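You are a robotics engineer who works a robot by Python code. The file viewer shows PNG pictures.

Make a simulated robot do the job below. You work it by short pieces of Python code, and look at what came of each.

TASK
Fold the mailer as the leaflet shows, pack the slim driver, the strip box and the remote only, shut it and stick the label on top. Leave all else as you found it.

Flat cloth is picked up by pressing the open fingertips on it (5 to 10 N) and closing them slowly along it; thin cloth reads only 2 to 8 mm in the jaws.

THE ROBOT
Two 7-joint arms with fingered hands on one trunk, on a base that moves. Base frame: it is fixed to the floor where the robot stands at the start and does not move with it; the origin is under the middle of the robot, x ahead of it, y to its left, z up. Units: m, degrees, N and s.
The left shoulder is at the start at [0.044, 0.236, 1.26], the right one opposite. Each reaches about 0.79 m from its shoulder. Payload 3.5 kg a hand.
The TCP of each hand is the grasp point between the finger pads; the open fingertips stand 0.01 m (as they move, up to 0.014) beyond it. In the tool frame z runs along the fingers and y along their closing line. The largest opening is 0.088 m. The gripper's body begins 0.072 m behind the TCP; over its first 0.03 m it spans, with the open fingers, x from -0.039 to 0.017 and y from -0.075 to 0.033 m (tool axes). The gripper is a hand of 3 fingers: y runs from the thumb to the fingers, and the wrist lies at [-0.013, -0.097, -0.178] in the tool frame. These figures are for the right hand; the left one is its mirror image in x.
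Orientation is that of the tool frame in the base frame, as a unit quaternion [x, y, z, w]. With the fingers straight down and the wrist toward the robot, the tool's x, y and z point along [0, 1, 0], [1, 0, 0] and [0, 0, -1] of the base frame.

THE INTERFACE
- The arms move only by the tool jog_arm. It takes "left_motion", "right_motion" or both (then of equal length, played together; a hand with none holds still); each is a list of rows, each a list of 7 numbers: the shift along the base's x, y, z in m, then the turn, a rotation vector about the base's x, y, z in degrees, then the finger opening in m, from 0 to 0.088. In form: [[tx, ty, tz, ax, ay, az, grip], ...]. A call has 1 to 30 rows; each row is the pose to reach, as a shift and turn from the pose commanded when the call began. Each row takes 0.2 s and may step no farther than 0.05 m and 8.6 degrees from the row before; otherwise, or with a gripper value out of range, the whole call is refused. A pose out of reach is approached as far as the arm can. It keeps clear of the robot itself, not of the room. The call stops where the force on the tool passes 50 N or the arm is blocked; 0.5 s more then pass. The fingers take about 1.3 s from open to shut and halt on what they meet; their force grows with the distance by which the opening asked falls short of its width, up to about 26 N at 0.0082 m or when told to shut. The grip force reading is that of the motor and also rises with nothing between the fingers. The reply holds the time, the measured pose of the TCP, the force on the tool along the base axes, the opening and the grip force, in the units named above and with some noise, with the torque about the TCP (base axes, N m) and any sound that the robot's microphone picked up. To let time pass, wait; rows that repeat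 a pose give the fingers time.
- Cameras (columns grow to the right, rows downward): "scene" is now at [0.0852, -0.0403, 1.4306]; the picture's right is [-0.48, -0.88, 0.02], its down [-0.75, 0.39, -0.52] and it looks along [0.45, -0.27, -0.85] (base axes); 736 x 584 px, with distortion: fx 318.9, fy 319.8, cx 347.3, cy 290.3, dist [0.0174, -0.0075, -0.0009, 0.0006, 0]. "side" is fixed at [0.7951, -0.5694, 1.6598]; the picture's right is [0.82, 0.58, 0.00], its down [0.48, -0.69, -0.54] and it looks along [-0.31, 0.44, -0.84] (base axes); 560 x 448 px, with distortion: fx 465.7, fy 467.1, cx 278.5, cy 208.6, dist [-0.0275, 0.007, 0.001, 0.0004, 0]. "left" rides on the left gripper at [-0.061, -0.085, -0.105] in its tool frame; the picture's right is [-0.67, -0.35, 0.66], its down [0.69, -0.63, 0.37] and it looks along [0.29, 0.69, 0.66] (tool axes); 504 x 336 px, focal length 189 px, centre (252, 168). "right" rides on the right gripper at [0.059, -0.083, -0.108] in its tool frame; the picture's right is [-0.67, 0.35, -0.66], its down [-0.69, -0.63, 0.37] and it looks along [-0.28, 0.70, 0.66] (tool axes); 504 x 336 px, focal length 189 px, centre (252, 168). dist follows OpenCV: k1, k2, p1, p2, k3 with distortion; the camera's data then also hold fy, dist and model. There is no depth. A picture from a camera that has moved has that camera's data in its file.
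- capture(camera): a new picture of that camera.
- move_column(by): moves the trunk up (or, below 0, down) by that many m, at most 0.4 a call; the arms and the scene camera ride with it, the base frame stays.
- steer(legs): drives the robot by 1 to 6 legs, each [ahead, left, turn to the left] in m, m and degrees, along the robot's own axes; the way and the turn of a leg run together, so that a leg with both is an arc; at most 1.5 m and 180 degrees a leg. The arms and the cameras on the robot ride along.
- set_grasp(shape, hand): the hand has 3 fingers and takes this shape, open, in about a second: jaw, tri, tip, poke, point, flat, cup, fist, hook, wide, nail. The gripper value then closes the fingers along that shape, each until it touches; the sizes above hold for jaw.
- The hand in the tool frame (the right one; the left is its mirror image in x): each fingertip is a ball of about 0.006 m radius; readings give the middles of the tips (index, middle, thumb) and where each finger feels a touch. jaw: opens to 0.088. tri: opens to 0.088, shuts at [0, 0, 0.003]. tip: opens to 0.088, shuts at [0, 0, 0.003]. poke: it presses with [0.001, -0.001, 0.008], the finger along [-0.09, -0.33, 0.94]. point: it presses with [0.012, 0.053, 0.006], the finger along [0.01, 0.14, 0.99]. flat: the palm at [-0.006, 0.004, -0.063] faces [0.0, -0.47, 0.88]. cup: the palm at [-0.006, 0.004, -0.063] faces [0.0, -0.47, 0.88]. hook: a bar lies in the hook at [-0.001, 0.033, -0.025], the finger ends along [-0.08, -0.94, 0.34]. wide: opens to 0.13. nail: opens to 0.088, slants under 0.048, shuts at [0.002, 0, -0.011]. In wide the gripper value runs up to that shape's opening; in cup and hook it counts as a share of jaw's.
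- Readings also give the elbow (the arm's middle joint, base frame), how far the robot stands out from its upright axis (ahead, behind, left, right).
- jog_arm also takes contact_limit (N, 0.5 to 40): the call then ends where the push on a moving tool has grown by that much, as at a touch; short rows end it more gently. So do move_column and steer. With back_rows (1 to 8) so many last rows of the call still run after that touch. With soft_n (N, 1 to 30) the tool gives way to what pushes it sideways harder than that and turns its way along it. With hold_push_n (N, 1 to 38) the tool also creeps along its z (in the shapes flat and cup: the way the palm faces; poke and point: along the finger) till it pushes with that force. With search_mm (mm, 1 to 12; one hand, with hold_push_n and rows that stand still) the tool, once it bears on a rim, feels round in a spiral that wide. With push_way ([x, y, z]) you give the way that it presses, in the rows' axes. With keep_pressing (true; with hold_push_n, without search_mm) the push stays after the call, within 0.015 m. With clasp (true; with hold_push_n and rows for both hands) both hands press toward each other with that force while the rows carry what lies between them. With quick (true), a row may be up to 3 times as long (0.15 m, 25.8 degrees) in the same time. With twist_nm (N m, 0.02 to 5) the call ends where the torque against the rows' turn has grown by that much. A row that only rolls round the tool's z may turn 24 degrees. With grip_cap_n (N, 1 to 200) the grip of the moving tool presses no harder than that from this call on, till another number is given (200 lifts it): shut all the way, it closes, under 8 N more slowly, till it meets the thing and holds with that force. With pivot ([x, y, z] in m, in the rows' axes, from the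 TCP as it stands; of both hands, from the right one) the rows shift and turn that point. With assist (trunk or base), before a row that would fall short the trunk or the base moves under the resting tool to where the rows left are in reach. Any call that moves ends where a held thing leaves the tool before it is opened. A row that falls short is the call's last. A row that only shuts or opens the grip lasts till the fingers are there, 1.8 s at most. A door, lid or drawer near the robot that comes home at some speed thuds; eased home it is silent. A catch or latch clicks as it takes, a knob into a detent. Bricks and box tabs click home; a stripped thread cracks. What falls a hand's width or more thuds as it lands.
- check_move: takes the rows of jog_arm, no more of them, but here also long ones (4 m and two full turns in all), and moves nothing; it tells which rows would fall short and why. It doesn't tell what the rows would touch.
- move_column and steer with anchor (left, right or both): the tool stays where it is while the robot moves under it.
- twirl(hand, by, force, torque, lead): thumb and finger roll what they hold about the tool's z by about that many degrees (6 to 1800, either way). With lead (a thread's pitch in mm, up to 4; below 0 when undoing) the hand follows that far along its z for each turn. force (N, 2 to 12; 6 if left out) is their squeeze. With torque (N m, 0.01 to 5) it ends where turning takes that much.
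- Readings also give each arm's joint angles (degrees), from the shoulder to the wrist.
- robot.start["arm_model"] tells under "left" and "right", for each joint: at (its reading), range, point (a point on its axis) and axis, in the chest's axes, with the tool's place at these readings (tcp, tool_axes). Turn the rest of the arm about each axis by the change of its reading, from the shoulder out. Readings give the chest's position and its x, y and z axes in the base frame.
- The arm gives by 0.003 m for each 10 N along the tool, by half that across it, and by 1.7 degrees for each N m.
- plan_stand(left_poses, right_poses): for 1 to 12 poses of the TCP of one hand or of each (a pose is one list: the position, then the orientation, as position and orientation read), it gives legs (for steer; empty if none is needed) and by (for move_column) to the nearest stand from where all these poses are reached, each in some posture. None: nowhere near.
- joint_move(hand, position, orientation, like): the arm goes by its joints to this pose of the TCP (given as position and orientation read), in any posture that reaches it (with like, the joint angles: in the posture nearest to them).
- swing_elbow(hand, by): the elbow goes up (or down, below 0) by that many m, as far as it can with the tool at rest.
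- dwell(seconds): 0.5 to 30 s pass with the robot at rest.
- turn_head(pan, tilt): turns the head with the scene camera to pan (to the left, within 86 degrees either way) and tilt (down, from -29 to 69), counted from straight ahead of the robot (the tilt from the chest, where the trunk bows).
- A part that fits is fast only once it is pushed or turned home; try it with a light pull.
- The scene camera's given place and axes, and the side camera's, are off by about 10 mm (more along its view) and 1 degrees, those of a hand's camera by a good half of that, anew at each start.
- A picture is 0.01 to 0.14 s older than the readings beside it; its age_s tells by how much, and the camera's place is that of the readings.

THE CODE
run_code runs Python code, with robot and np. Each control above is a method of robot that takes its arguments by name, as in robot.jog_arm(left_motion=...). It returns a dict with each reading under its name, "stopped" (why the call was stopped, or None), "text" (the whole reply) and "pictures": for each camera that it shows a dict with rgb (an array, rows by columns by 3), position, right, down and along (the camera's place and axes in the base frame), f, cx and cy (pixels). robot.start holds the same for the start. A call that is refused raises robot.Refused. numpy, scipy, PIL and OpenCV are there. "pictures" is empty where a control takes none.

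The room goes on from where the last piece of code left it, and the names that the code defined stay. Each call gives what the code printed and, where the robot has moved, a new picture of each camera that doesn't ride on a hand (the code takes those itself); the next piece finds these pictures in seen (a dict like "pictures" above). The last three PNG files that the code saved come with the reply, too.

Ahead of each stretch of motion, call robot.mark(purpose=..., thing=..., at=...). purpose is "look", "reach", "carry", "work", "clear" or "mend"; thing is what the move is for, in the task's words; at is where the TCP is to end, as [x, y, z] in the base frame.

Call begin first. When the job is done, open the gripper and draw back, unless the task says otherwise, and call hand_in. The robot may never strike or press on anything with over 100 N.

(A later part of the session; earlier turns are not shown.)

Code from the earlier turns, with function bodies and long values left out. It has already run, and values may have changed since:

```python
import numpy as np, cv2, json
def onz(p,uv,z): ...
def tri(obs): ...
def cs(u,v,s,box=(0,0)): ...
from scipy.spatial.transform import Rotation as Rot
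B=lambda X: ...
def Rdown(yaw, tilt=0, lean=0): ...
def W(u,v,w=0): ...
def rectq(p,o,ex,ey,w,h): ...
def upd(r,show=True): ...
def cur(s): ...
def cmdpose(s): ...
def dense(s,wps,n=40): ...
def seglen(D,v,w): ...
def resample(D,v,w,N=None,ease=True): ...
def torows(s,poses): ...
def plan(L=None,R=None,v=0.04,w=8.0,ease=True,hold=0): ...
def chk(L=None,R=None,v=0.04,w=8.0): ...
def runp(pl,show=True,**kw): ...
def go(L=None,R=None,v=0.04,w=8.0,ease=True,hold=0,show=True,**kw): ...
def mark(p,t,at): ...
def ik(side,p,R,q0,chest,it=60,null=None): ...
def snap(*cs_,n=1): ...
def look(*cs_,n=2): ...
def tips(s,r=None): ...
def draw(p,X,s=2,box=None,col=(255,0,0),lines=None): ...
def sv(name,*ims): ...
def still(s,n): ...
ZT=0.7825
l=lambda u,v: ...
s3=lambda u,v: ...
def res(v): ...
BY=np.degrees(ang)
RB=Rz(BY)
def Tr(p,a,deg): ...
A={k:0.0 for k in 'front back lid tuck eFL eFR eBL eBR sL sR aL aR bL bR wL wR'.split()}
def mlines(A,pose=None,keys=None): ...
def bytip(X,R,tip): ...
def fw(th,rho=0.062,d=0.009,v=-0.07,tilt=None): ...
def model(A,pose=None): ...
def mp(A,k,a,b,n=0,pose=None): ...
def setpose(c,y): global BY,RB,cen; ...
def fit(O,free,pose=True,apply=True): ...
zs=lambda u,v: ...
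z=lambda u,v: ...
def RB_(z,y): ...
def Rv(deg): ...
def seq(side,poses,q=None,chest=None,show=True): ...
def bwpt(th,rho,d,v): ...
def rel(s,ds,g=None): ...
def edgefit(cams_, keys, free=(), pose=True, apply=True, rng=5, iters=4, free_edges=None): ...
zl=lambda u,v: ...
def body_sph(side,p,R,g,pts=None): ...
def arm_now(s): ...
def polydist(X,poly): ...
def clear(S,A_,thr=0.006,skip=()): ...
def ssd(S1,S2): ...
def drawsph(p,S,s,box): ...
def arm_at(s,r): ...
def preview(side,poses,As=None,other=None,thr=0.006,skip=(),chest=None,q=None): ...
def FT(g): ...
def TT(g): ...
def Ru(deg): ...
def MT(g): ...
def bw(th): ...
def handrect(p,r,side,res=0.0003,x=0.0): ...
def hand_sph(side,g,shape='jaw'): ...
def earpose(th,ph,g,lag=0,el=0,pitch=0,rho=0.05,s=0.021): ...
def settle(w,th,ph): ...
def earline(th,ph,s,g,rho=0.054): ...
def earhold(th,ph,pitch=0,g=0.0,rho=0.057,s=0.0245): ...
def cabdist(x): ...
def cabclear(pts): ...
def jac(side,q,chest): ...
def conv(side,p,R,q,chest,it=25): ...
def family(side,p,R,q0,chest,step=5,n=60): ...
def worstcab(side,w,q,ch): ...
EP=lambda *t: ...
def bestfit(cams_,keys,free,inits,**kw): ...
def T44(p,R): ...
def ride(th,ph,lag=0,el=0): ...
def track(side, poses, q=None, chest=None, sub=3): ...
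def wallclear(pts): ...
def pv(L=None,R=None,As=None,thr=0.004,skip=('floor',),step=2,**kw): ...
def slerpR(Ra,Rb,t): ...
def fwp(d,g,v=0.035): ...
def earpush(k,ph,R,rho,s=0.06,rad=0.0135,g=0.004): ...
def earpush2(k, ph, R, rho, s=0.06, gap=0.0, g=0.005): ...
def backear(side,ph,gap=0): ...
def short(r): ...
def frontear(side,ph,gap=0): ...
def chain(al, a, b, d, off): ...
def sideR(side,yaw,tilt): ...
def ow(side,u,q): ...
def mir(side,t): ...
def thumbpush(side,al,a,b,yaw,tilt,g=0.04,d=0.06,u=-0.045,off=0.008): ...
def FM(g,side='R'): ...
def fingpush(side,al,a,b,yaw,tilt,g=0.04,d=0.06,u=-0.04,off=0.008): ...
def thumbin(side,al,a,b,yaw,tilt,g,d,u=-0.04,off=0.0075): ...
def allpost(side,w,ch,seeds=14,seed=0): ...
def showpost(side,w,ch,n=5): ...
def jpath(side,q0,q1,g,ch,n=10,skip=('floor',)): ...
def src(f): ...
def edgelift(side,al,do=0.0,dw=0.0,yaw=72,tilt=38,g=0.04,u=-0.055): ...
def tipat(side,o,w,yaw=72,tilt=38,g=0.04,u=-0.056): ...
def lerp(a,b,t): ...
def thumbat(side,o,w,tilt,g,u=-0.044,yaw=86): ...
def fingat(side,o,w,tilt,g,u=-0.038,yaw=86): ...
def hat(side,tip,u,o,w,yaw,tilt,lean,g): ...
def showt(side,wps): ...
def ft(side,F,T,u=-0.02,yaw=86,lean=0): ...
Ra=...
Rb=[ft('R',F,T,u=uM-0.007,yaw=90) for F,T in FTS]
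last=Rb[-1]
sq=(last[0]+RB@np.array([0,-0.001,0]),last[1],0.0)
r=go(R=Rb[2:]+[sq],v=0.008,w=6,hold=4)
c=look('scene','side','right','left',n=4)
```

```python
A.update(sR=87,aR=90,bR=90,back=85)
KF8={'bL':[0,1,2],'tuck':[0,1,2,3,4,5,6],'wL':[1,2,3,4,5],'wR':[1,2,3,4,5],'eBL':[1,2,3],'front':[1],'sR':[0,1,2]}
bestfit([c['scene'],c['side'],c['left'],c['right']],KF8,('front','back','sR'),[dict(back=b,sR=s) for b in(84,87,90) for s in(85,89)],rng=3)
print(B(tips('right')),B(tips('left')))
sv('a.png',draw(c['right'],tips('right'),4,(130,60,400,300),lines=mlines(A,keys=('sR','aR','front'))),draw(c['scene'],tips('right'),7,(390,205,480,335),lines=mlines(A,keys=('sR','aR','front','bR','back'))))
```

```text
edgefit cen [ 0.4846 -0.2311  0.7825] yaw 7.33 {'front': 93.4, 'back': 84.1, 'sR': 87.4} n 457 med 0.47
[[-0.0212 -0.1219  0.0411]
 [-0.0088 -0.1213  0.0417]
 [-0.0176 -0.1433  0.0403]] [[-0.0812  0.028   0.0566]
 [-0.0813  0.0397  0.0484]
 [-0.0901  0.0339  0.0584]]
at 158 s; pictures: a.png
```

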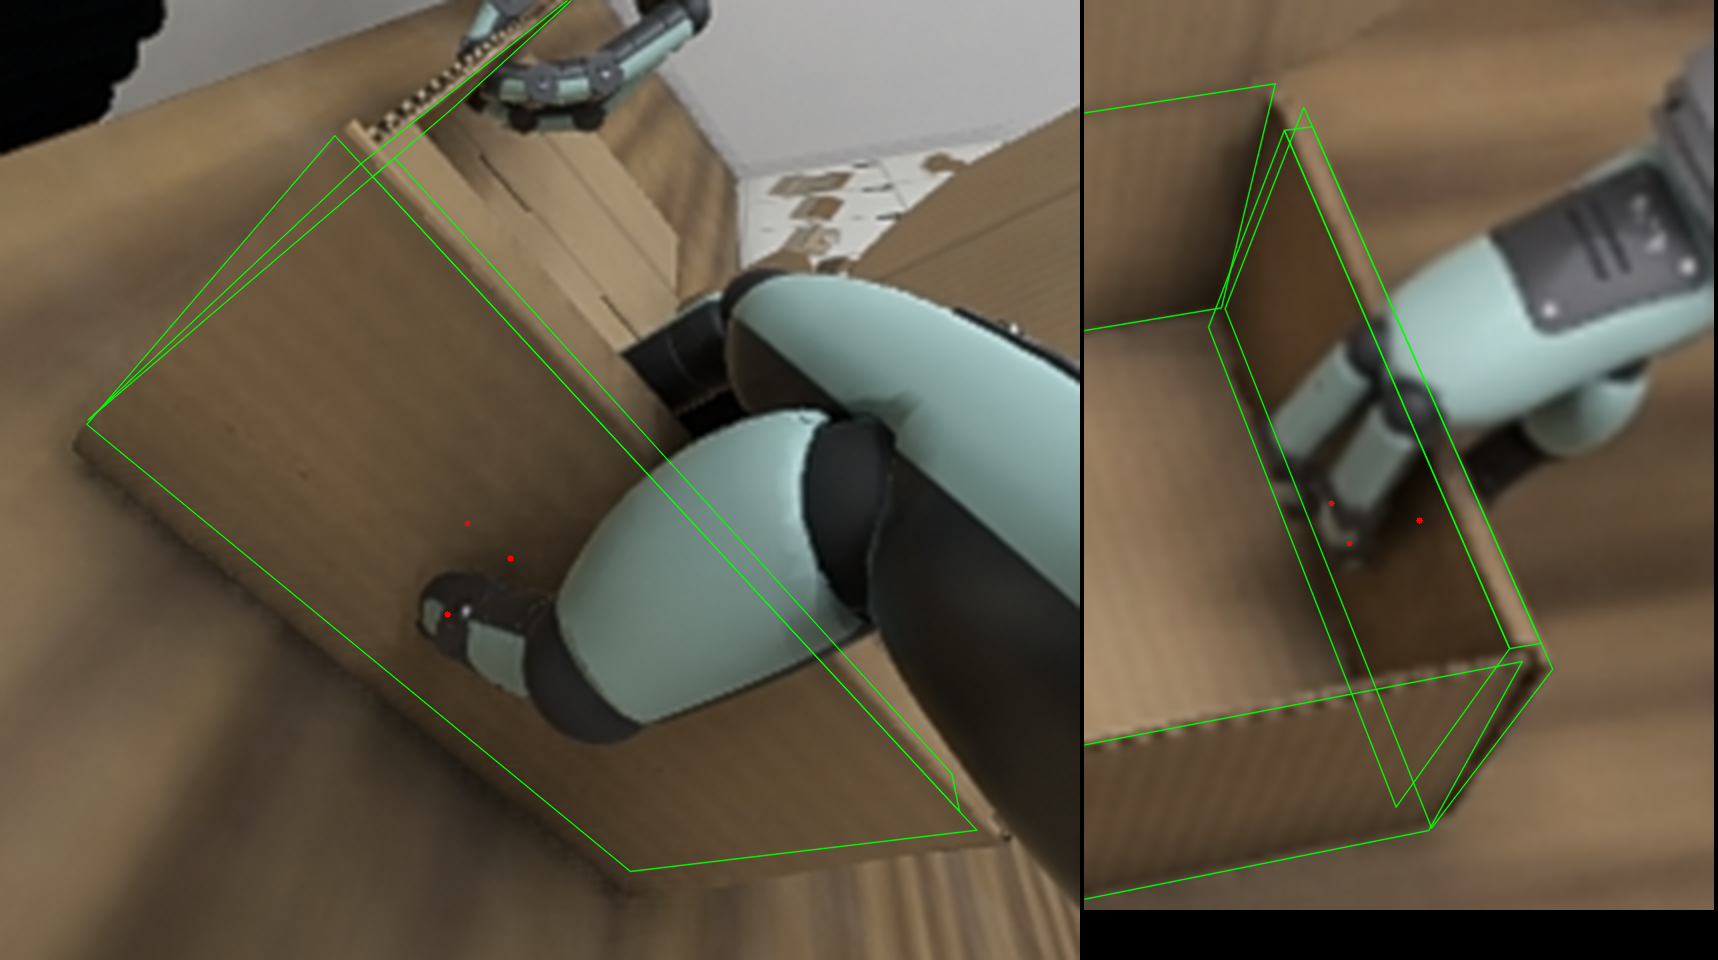

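```python
for uv in[(175,278),(310,414),(333,410),(185,265),(112,185),(585,695)]:
    print(uv,B(onz(c['left'],cs(*uv,10,(310,70)),ZT)).round(4))
im=rectq(c['side'],W(0.1,0.16),RB@np.array([0,-0.08,0]),RB@np.array([-0.2,0,0]),320,800)
im2=rectq(c['scene'],W(0.1,0.16),RB@np.array([0,-0.08,0]),RB@np.array([-0.2,0,0]),320,800)
im3=rectq(c['left'],W(0.1,-0.08),RB@np.array([0,-0.08,0]),RB@np.array([-0.2,0,0]),320,800)
sv('a.png',np.asarray(im).astype(np.uint8),np.asarray(im2).astype(np.uint8),np.asarray(im3).astype(np.uint8))
```

```text
(175, 278) [[ 0.0659 -0.1295  0.    ]]
(310, 414) [[ 0.0315 -0.1296  0.    ]]
(333, 410) [[ 0.0309 -0.1329  0.    ]]
(185, 265) [[ 0.0679 -0.1325  0.    ]]
(112, 185) [[ 0.0902 -0.1334  0.    ]]
(585, 695) [[-0.0267 -0.1294  0.    ]]
at 158 s; pictures: a.png
```

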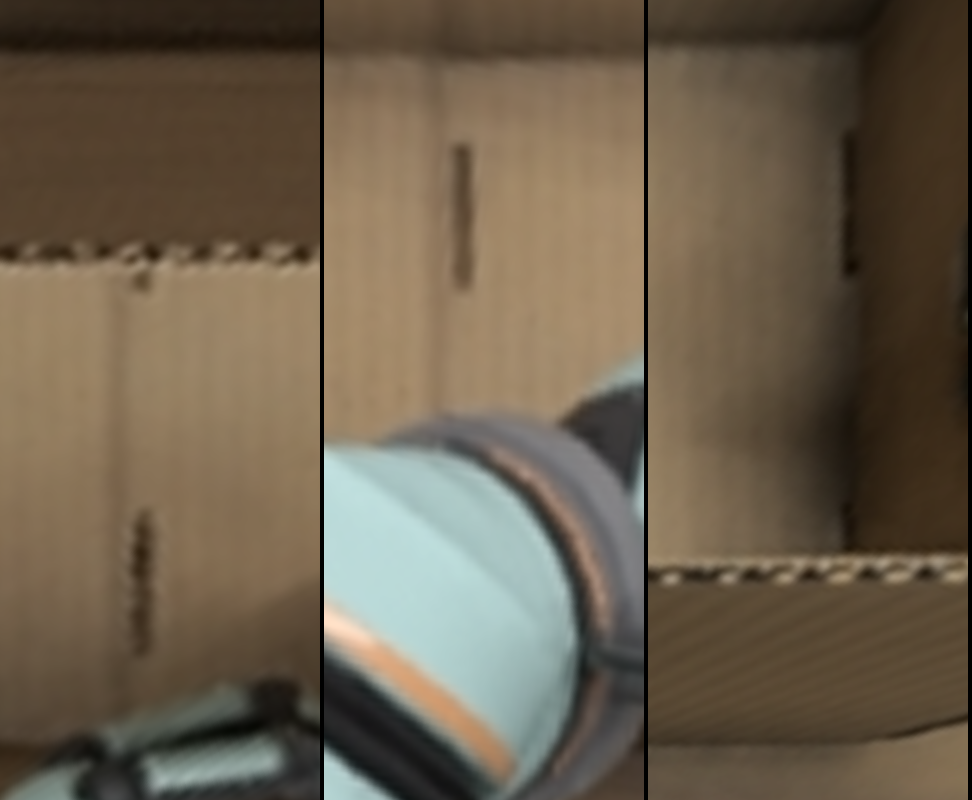

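```python
p,R=cur('right')
R_=Rdown(BY+90,0.5,0); print(Rot.from_matrix(R_@R.T).as_rotvec(degrees=True)@RB)
w1=(p+RB@np.array([0,0.0028,-0.0012]),R_,0.0)
mark('work','right roll flap of the mailer',w1[0])
r=go(R=[w1],v=0.002,w=2.5,hold=2); short(r)
print([k for k in r if 'sound' in k or 'hear' in k])
c=look('scene','side','right','left',n=3)
print(B(tips('right')))
sv('a.png',draw(c['left'],None,10,(310,70,400,160)),draw(c['scene'],None,8,(395,215,470,330)))
```

```text
[-7.8949 -0.0376  0.0822]
t 159.6 stopped: None
  l p [ 0.3946 -0.2074  0.8398] box [-0.0862  0.035   0.0573] F [-1.9, 6.2, 3.2] M [0.07, -0.14, 0.01] w 0.005 gf 26.1 
     q [45.7, 19.8, -64.3, 123.8, 46.5, -101.5, 137.2] el [0.2709, 0.1655, 0.9074]
  r p [ 0.4862 -0.3629  0.8241] box [-0.0152 -0.1309  0.0416] F [2.8, -6.0, 0.5] M [0.0, 0.02, -0.03] w 0.0088 gf 26.0 
     q [56.9, 83.2, -71.3, 109.0, -72.7, 52.8, 93.7] el [0.3197, -0.6325, 1.1257]
  > left_mean force: [-1.97, 5.29, 3.71]
  > left_touch: [[-0.005, 0.003, 0.0018], [0.012, 0.0048, 0.0061], [0.0, 0.0, 0.0002]]
  > right_mean force: [2.31, -6.22, 0.26]
  > right_touch: [[0.0048, 0.0025, 0.002], [-0.0092, 0.0041, 0.0017], [-0.0002, -0.006, 0.0007]]
  > right joints allow a turn about the tool's z of: [20.0, -230.0]
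  > stops so far: 1
[]
[[-0.0203 -0.1244  0.0397]
 [-0.0059 -0.1236  0.0399]
 [-0.015  -0.1399  0.0411]]
at 160 s; pictures: scene, side, a.png
```

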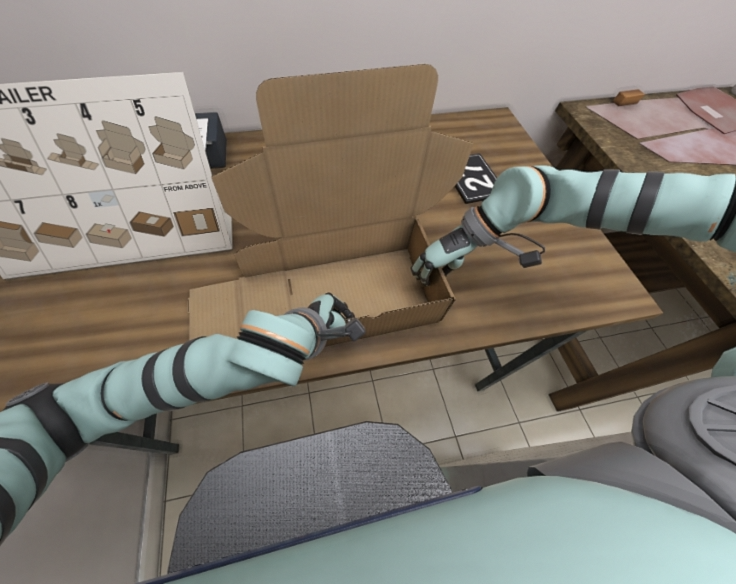

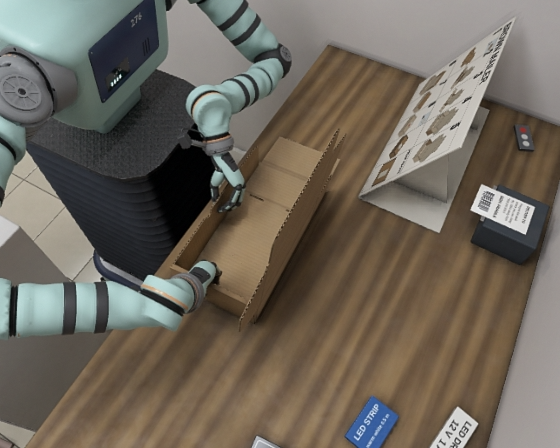

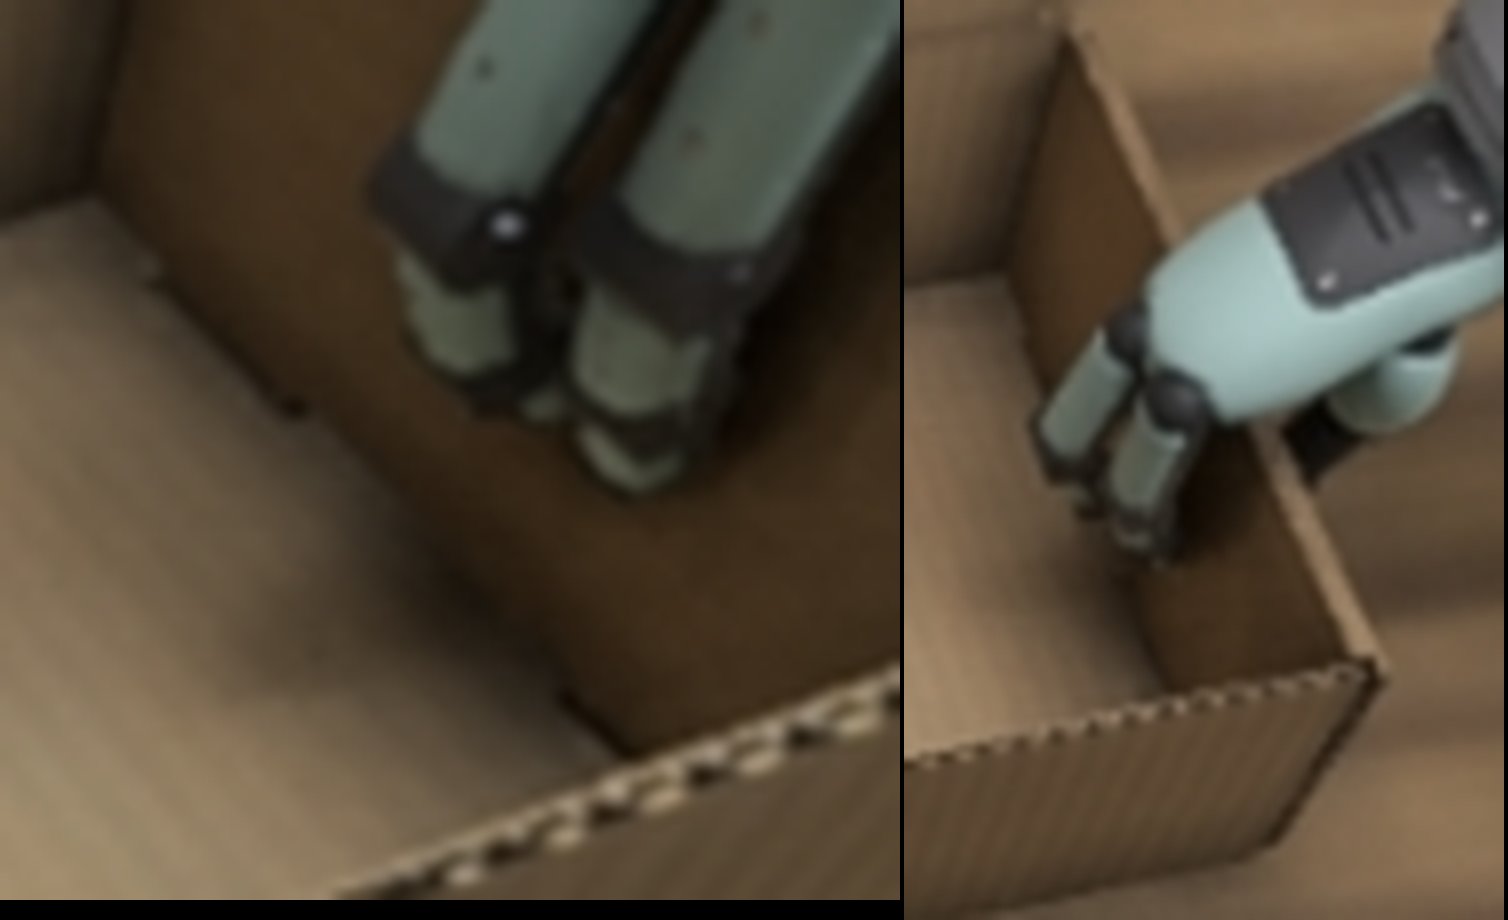

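```python
p,R=cur('right')
w1=(p+RB@np.array([0,-0.001,0.0005]),Rdown(BY+90,4,0),0.024)
mark('clear','right roll flap of the mailer',w1[0])
r=go(R=[w1],v=0.004,w=2.5,hold=2); short(r)
print([k for k in r if 'sound' in k or 'hear' in k])
c=look('scene','side','right','left',n=3)
print(B(tips('right')))
sv('a.png',draw(c['left'],None,10,(310,70,400,160)),draw(c['scene'],None,8,(395,215,470,330)))
```

```text
t 161.1 stopped: None
  l p [ 0.3955 -0.2094  0.8384] box [-0.0856  0.0329  0.0559] F [-0.5, 0.5, 1.9] M [-0.01, -0.14, -0.02] w 0.0048 gf 25.4 
     q [45.7, 19.7, -64.3, 123.5, 46.3, -101.2, 137.1] el [0.268, 0.1664, 0.9062]
  r p [ 0.4839 -0.3635  0.8269] box [-0.0175 -0.1312  0.0444] F [-0.6, 0.6, 0.9] M [0.01, 0.0, 0.03] w 0.0285 gf 0.0 
     q [54.7, 83.8, -69.5, 108.1, -68.0, 53.1, 88.8] el [0.3134, -0.6383, 1.1228]
  > left_mean force: [0.23, -0.65, 3.34]
  > left_touch: [[-0.0062, 0.0012, 0.0022], [0.013, 0.0052, 0.0066], [-0.001, -0.0001, 0.0002]]
  > right_mean force: [0.0, 1.21, 0.13]
  > right_touch: [[0.0046, 0.0158, 0.0034], [-0.0094, 0.0163, 0.0039], -]
  > right joints allow a turn about the tool's z of: [30.0, -230.0]
  > stops so far: 1
[]
[[-0.0229 -0.1107  0.0432]
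 [-0.0089 -0.1098  0.0425]
 [-0.0179 -0.1507  0.041 ]]
at 161 s; pictures: scene, side, a.png
```

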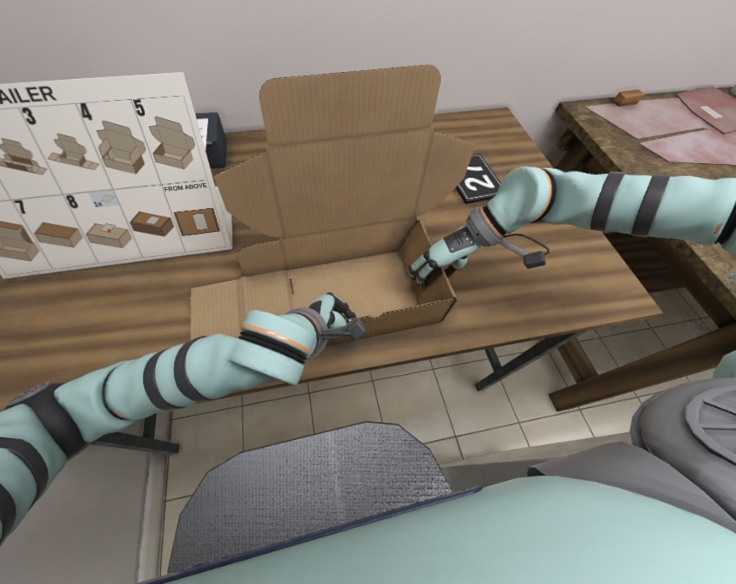

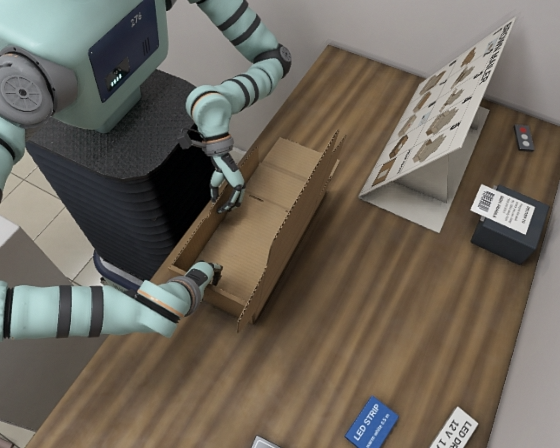

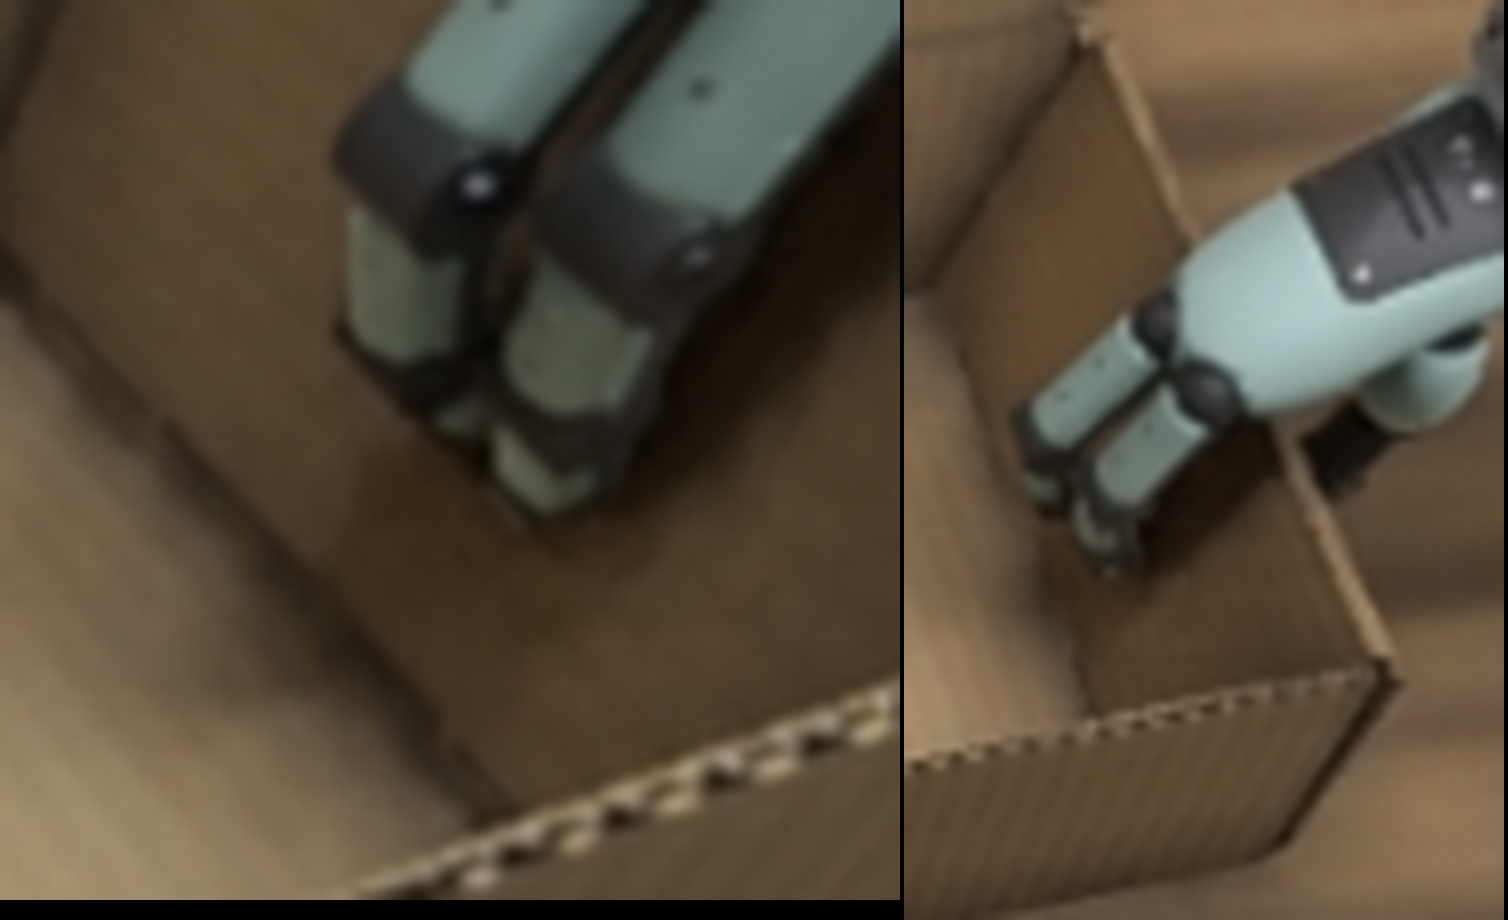

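```python
c=look('scene','side','right','left',n=8)
def gam(p): 
    q=dict(p); q['rgb']=np.clip(255*(np.asarray(p['rgb'],float)/200)**0.7,0,255); return q
sv('a.png',draw(gam(c['left']),None,14,(455,85,504,135)),draw(gam(c['left']),None,14,(310,5,360,55)))
sv('b.png',draw(gam(c['right']),None,12,(200,70,270,130)),draw(gam(c['right']),None,12,(340,225,400,285)))
sv('c.png',draw(gam(c['side']),None,12,(160,245,260,330)))
```

```text
at 161 s; pictures: a.png, b.png, c.png
```

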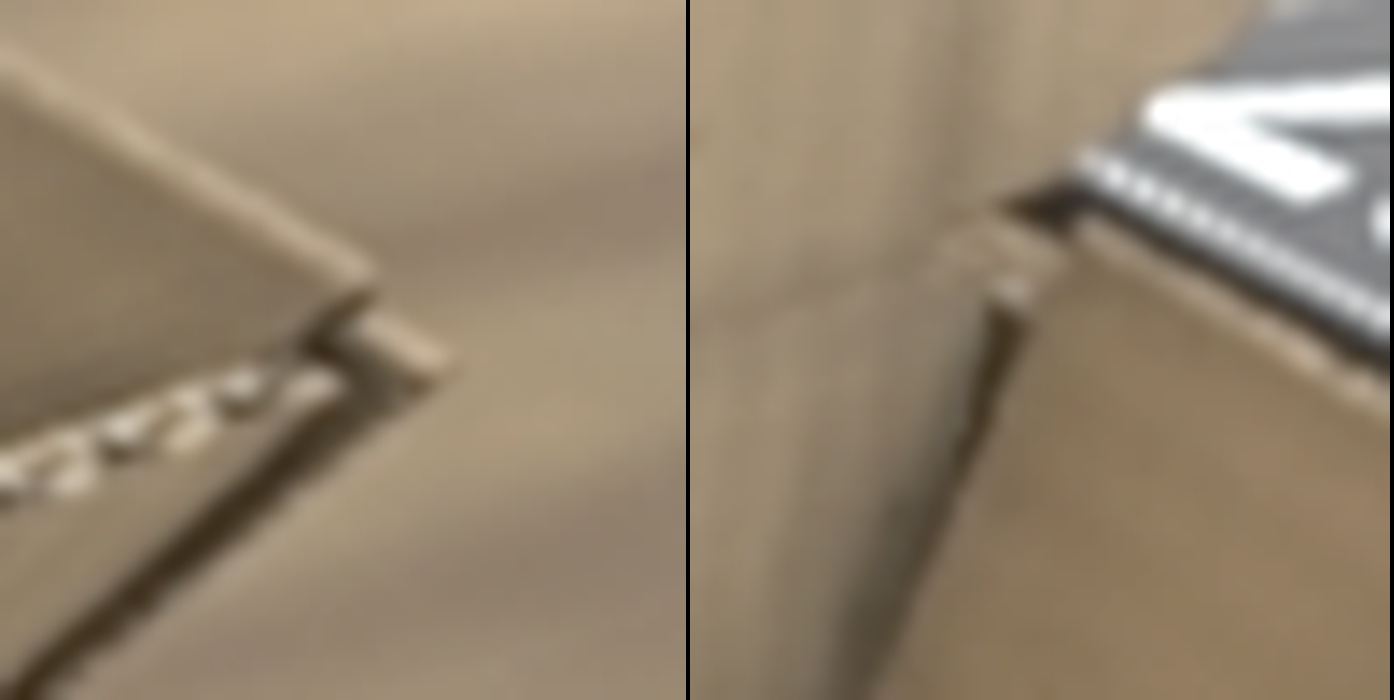

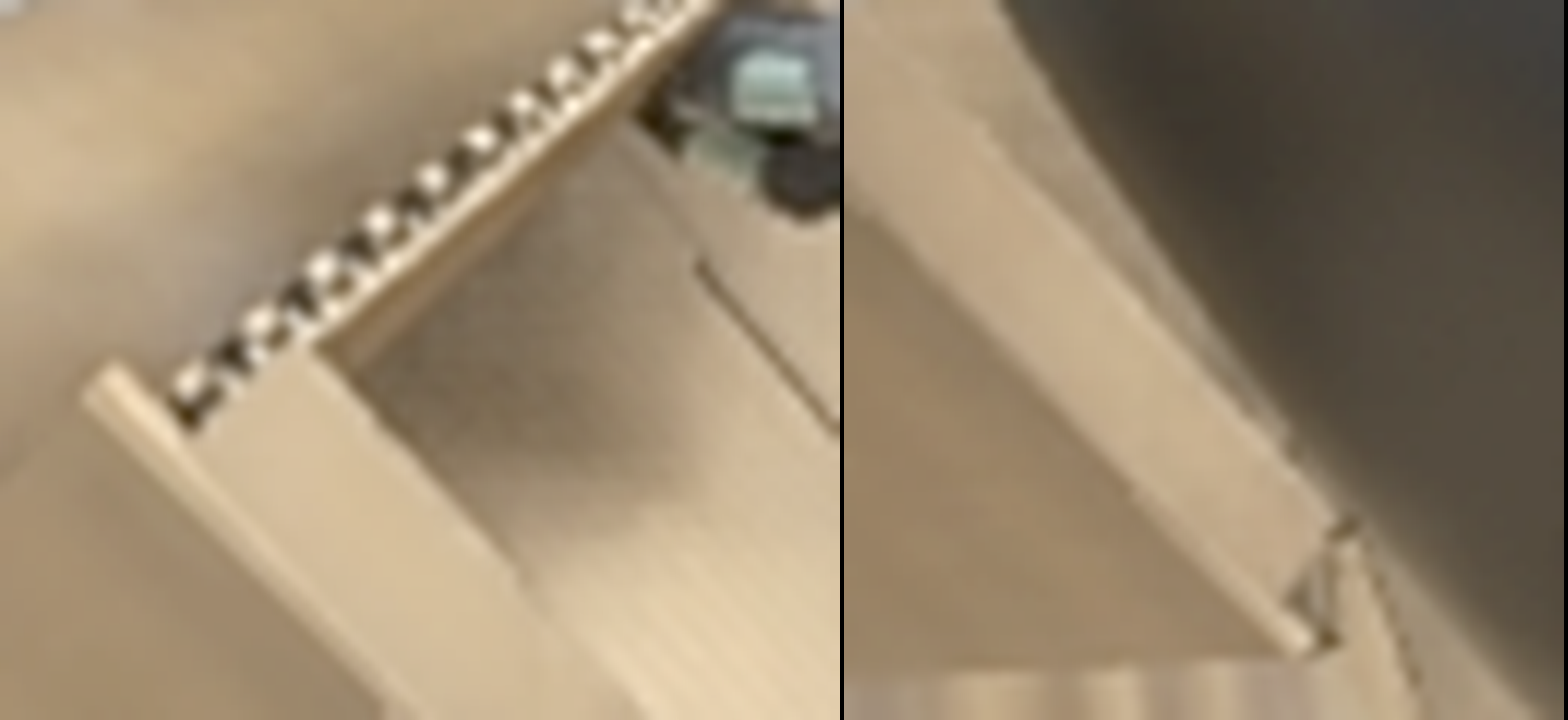

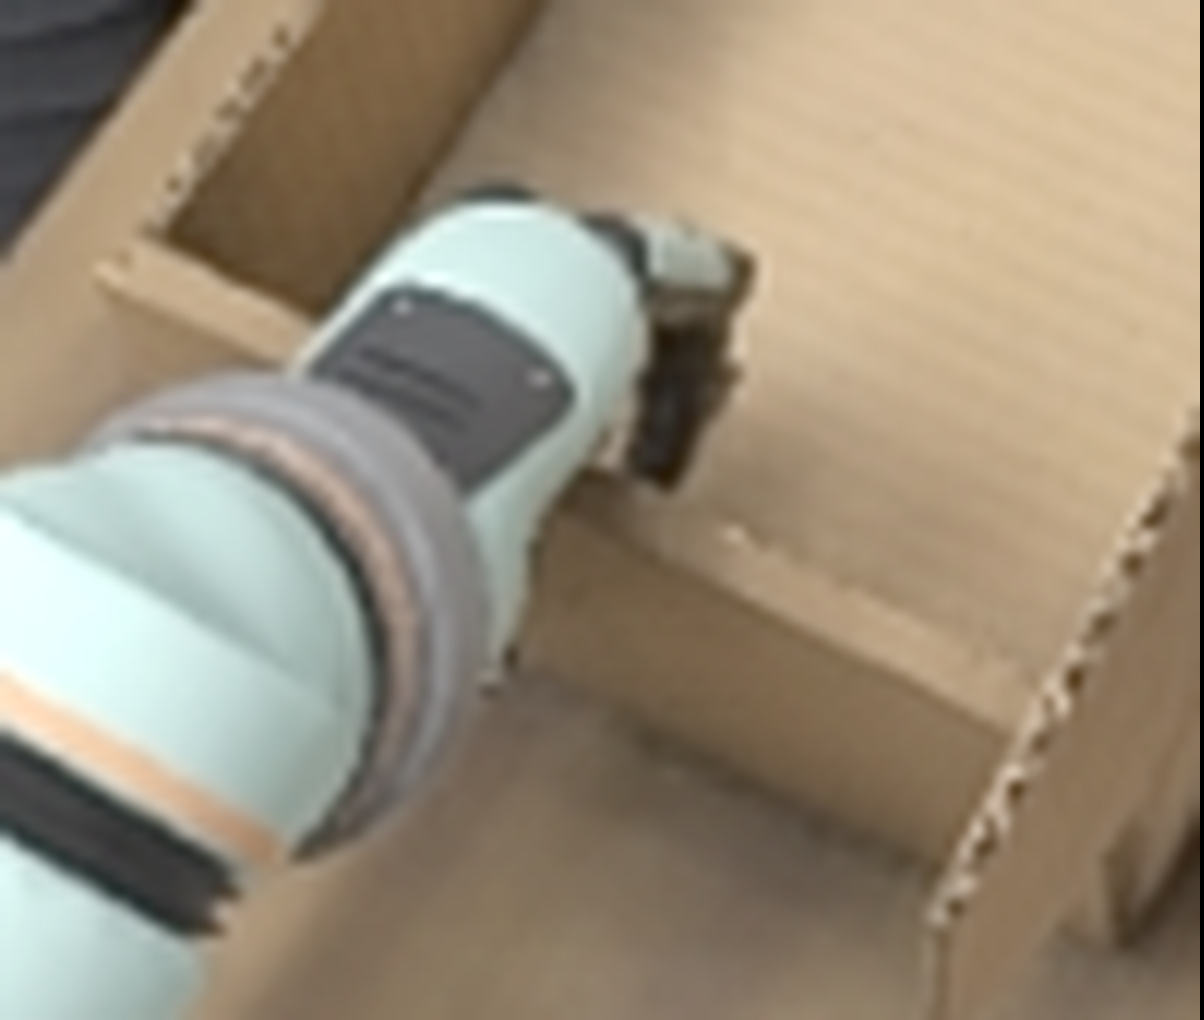

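```python
for n,a,b in[('wall top',(430,355),(108,378)),('strip inner',(345,272),(312,348)),('front top',(325,383),(188,398))]:
    X,e=tri([(c['left'],cs(*a,14,(455,85))),(c['right'],cs(*b,12,(200,70)))]); print(n,B(X),e)
for n,a,b in[('strip inner back',(1080-704,230),(1335-844,520))]:
    X,e=tri([(c['left'],cs(*a,14,(310,5))),(c['right'],cs(*b,12,(340,225)))]); print(n,B(X),e)
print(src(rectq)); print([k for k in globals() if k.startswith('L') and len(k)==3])
```

```text
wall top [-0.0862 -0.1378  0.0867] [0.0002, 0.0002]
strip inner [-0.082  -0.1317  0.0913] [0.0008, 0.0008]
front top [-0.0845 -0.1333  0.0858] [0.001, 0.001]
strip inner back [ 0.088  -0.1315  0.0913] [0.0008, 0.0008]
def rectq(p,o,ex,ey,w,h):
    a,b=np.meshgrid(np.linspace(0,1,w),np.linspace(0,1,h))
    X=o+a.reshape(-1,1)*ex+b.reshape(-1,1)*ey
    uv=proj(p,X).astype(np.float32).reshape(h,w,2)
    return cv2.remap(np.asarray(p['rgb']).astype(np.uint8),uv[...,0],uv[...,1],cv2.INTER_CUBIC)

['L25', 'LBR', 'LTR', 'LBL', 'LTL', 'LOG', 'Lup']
at 161 s; pictures: none, as the robot has not moved
```

```python
R_=Rdown(BY+90,10,0)
w1=(W(-0.016,-0.1305,0.0355),R_,0.014)
mark('work','right roll flap of the mailer',W(-0.016,-0.1305,0.028))
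r=go(R=[w1],v=0.005,w=3); short(r)
r=robot.jog_arm(right_motion=still('right',8),hold_push_n=18,push_way=[0,0,-1]); upd(r); short(r)
print([k for k in r if 'sound' in k or 'hear' in k])
c=look('scene','side','right','left',n=3)
print(B(tips('right')))
sv('a.png',draw(gam(c['left']),None,5,(300,10,504,170)),draw(gam(c['right']),None,4,(170,40,400,280)))
```

```text
t 162.4 stopped: None
  l p [ 0.3951 -0.2089  0.8389] box [-0.0859  0.0335  0.0564] F [-1.5, 3.3, 4.5] M [0.02, -0.12, -0.03] w 0.0057 gf 25.9 
     q [45.7, 19.8, -64.3, 123.6, 46.5, -101.3, 137.0] el [0.2696, 0.1652, 0.9083]
  r p [ 0.4867 -0.3631  0.8201] box [-0.0147 -0.1312  0.0376] F [1.5, -6.8, 7.3] M [-0.02, -0.01, -0.01] w 0.0163 gf 9.3 
     q [49.9, 82.6, -66.3, 104.1, -59.9, 54.2, 78.6] el [0.3056, -0.6409, 1.112]
  > left_touch: [[-0.0018, 0.0023, 0.0016], [0.0129, 0.0046, 0.0054], [0.0008, -0.0006, 0.0]]
  > right_touch: [[0.0044, 0.007, 0.0019], [-0.0098, 0.0082, 0.0002], [-0.0005, -0.0017, -0.0008]]
  > right joints allow a turn about the tool's z of: [30.0, -220.0]
  > stops so far: 1
t 164.5 stopped: None
  l p [ 0.3933 -0.2078  0.8397] box [-0.0875  0.0348  0.0572] F [-1.3, 4.3, 3.1] M [0.0, -0.07, 0.05] w 0.0042 gf 25.7 
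     q [45.7, 19.8, -64.3, 123.4, 46.5, -101.2, 137.1] el [0.2696, 0.1652, 0.9083]
  r p [ 0.4854 -0.3638  0.8083] box [-0.0161 -0.1317  0.0258] F [0.7, -3.1, 15.3] M [0.06, 0.08, 0.01] w 0.0144 gf 3.2 
     q [48.8, 81.0, -66.5, 102.5, -59.6, 53.7, 77.1] el [0.3092, -0.6372, 1.0991]
  > left_mean force: [-1.38, 4.15, 3.12]
  > left_touch: [[-0.0056, 0.0017, 0.0023], [0.0125, 0.005, 0.0049], [0.0016, -0.0016, 0.0003]]
  > right_mean force: [0.82, -4.27, 9.74]
  > right_touch: [[0.0053, 0.0066, 0.0021], -, [0.0012, -0.0045, 0.0021]]
  > right joints allow a turn about the tool's z of: [30.0, -220.0]
  > stops so far: 1
[]
[[-0.0211 -0.1206  0.0245]
 [-0.0067 -0.12    0.0263]
 [-0.0156 -0.1407  0.0243]]
at 165 s; pictures: scene, side, a.png
```

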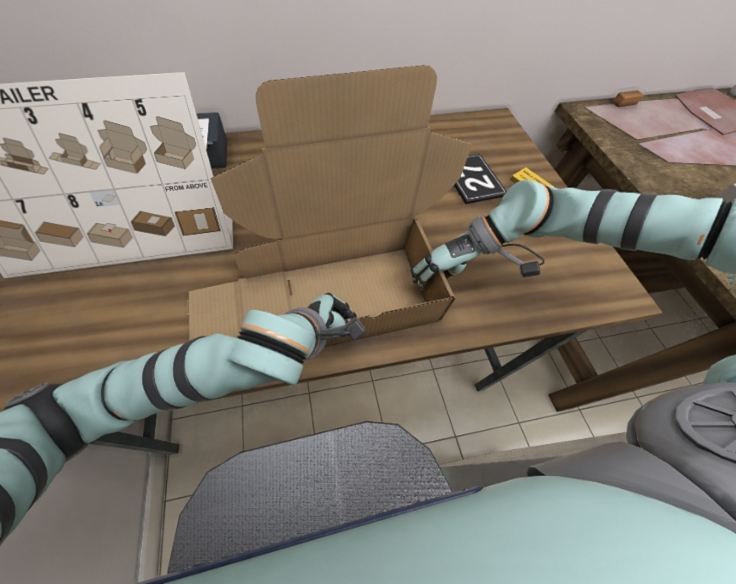

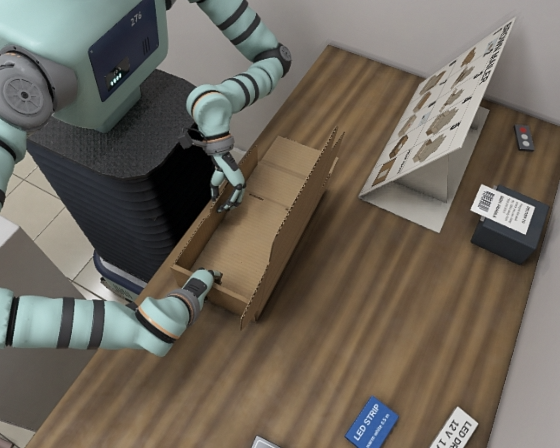

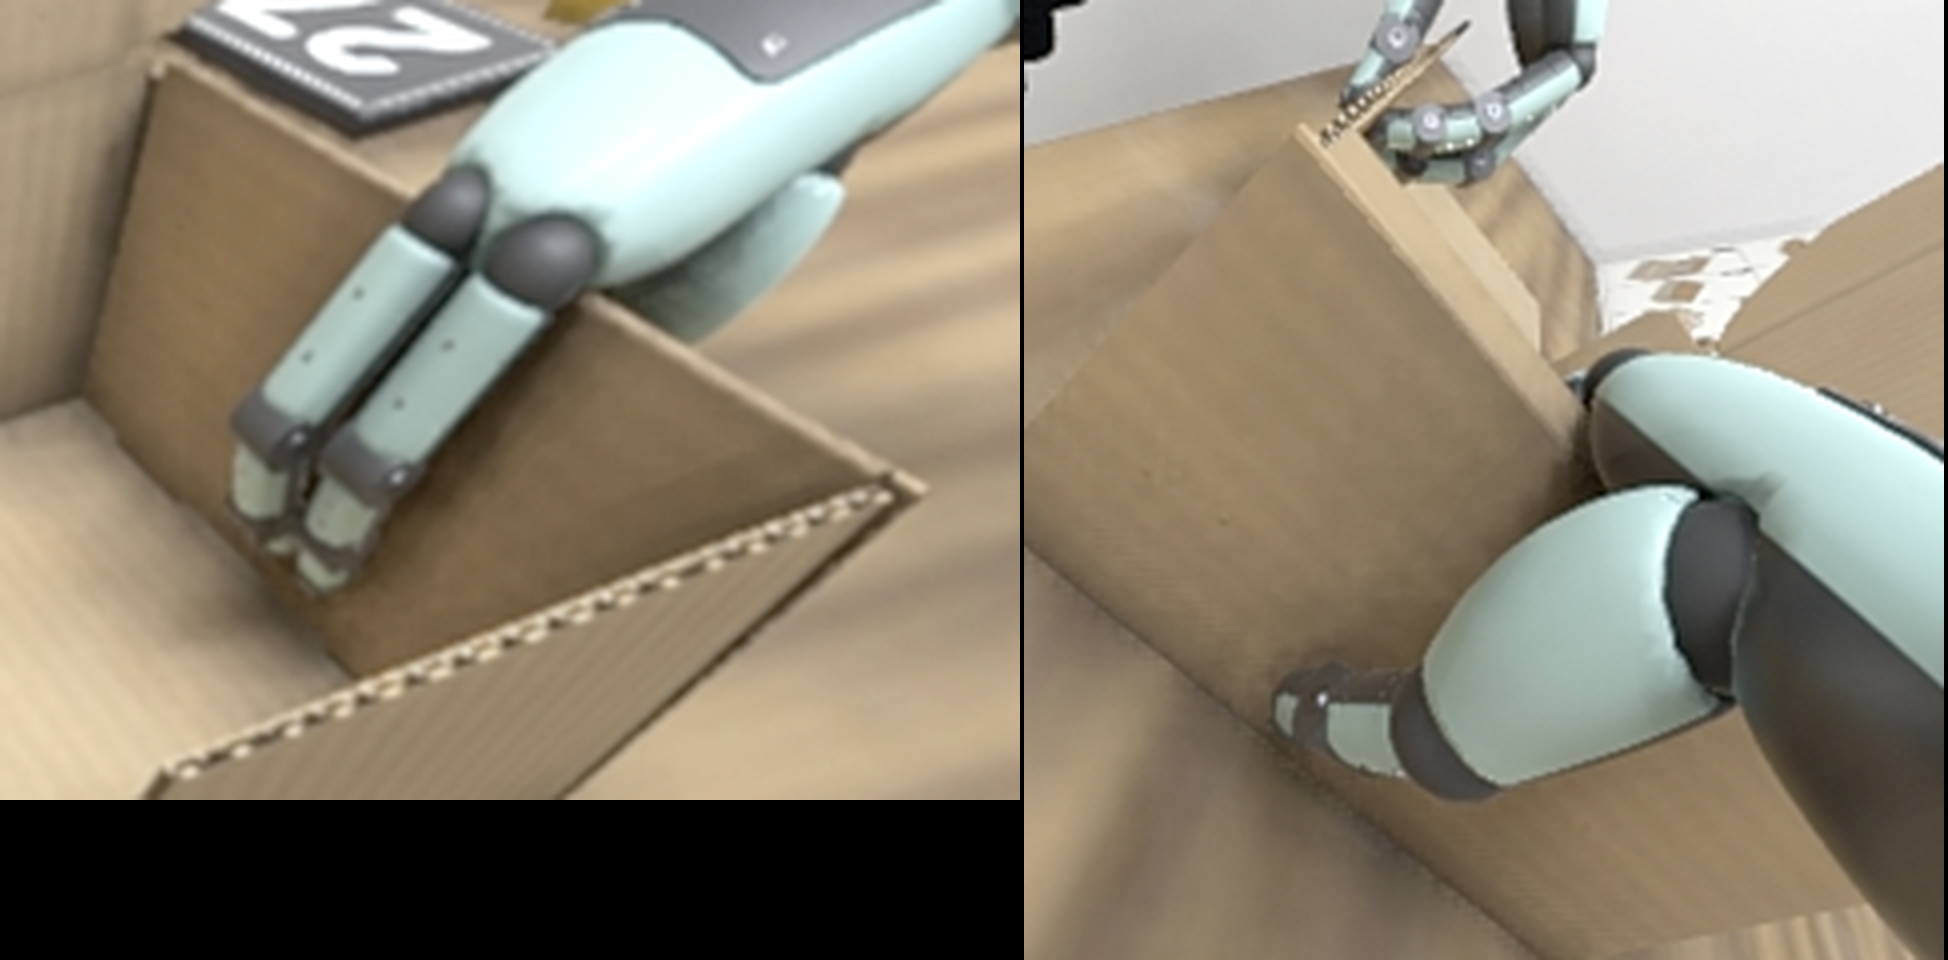

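```python
c=look('scene','side','right','left',n=8)
sv('a.png',draw(gam(c['left']),None,14,(455,85,504,135)),draw(gam(c['left']),None,10,(305,75,385,155)))
sv('b.png',draw(gam(c['right']),None,12,(220,45,290,105)),draw(gam(c['left']),None,14,(310,5,360,55)))
```

```text
at 165 s; pictures: a.png, b.png
```

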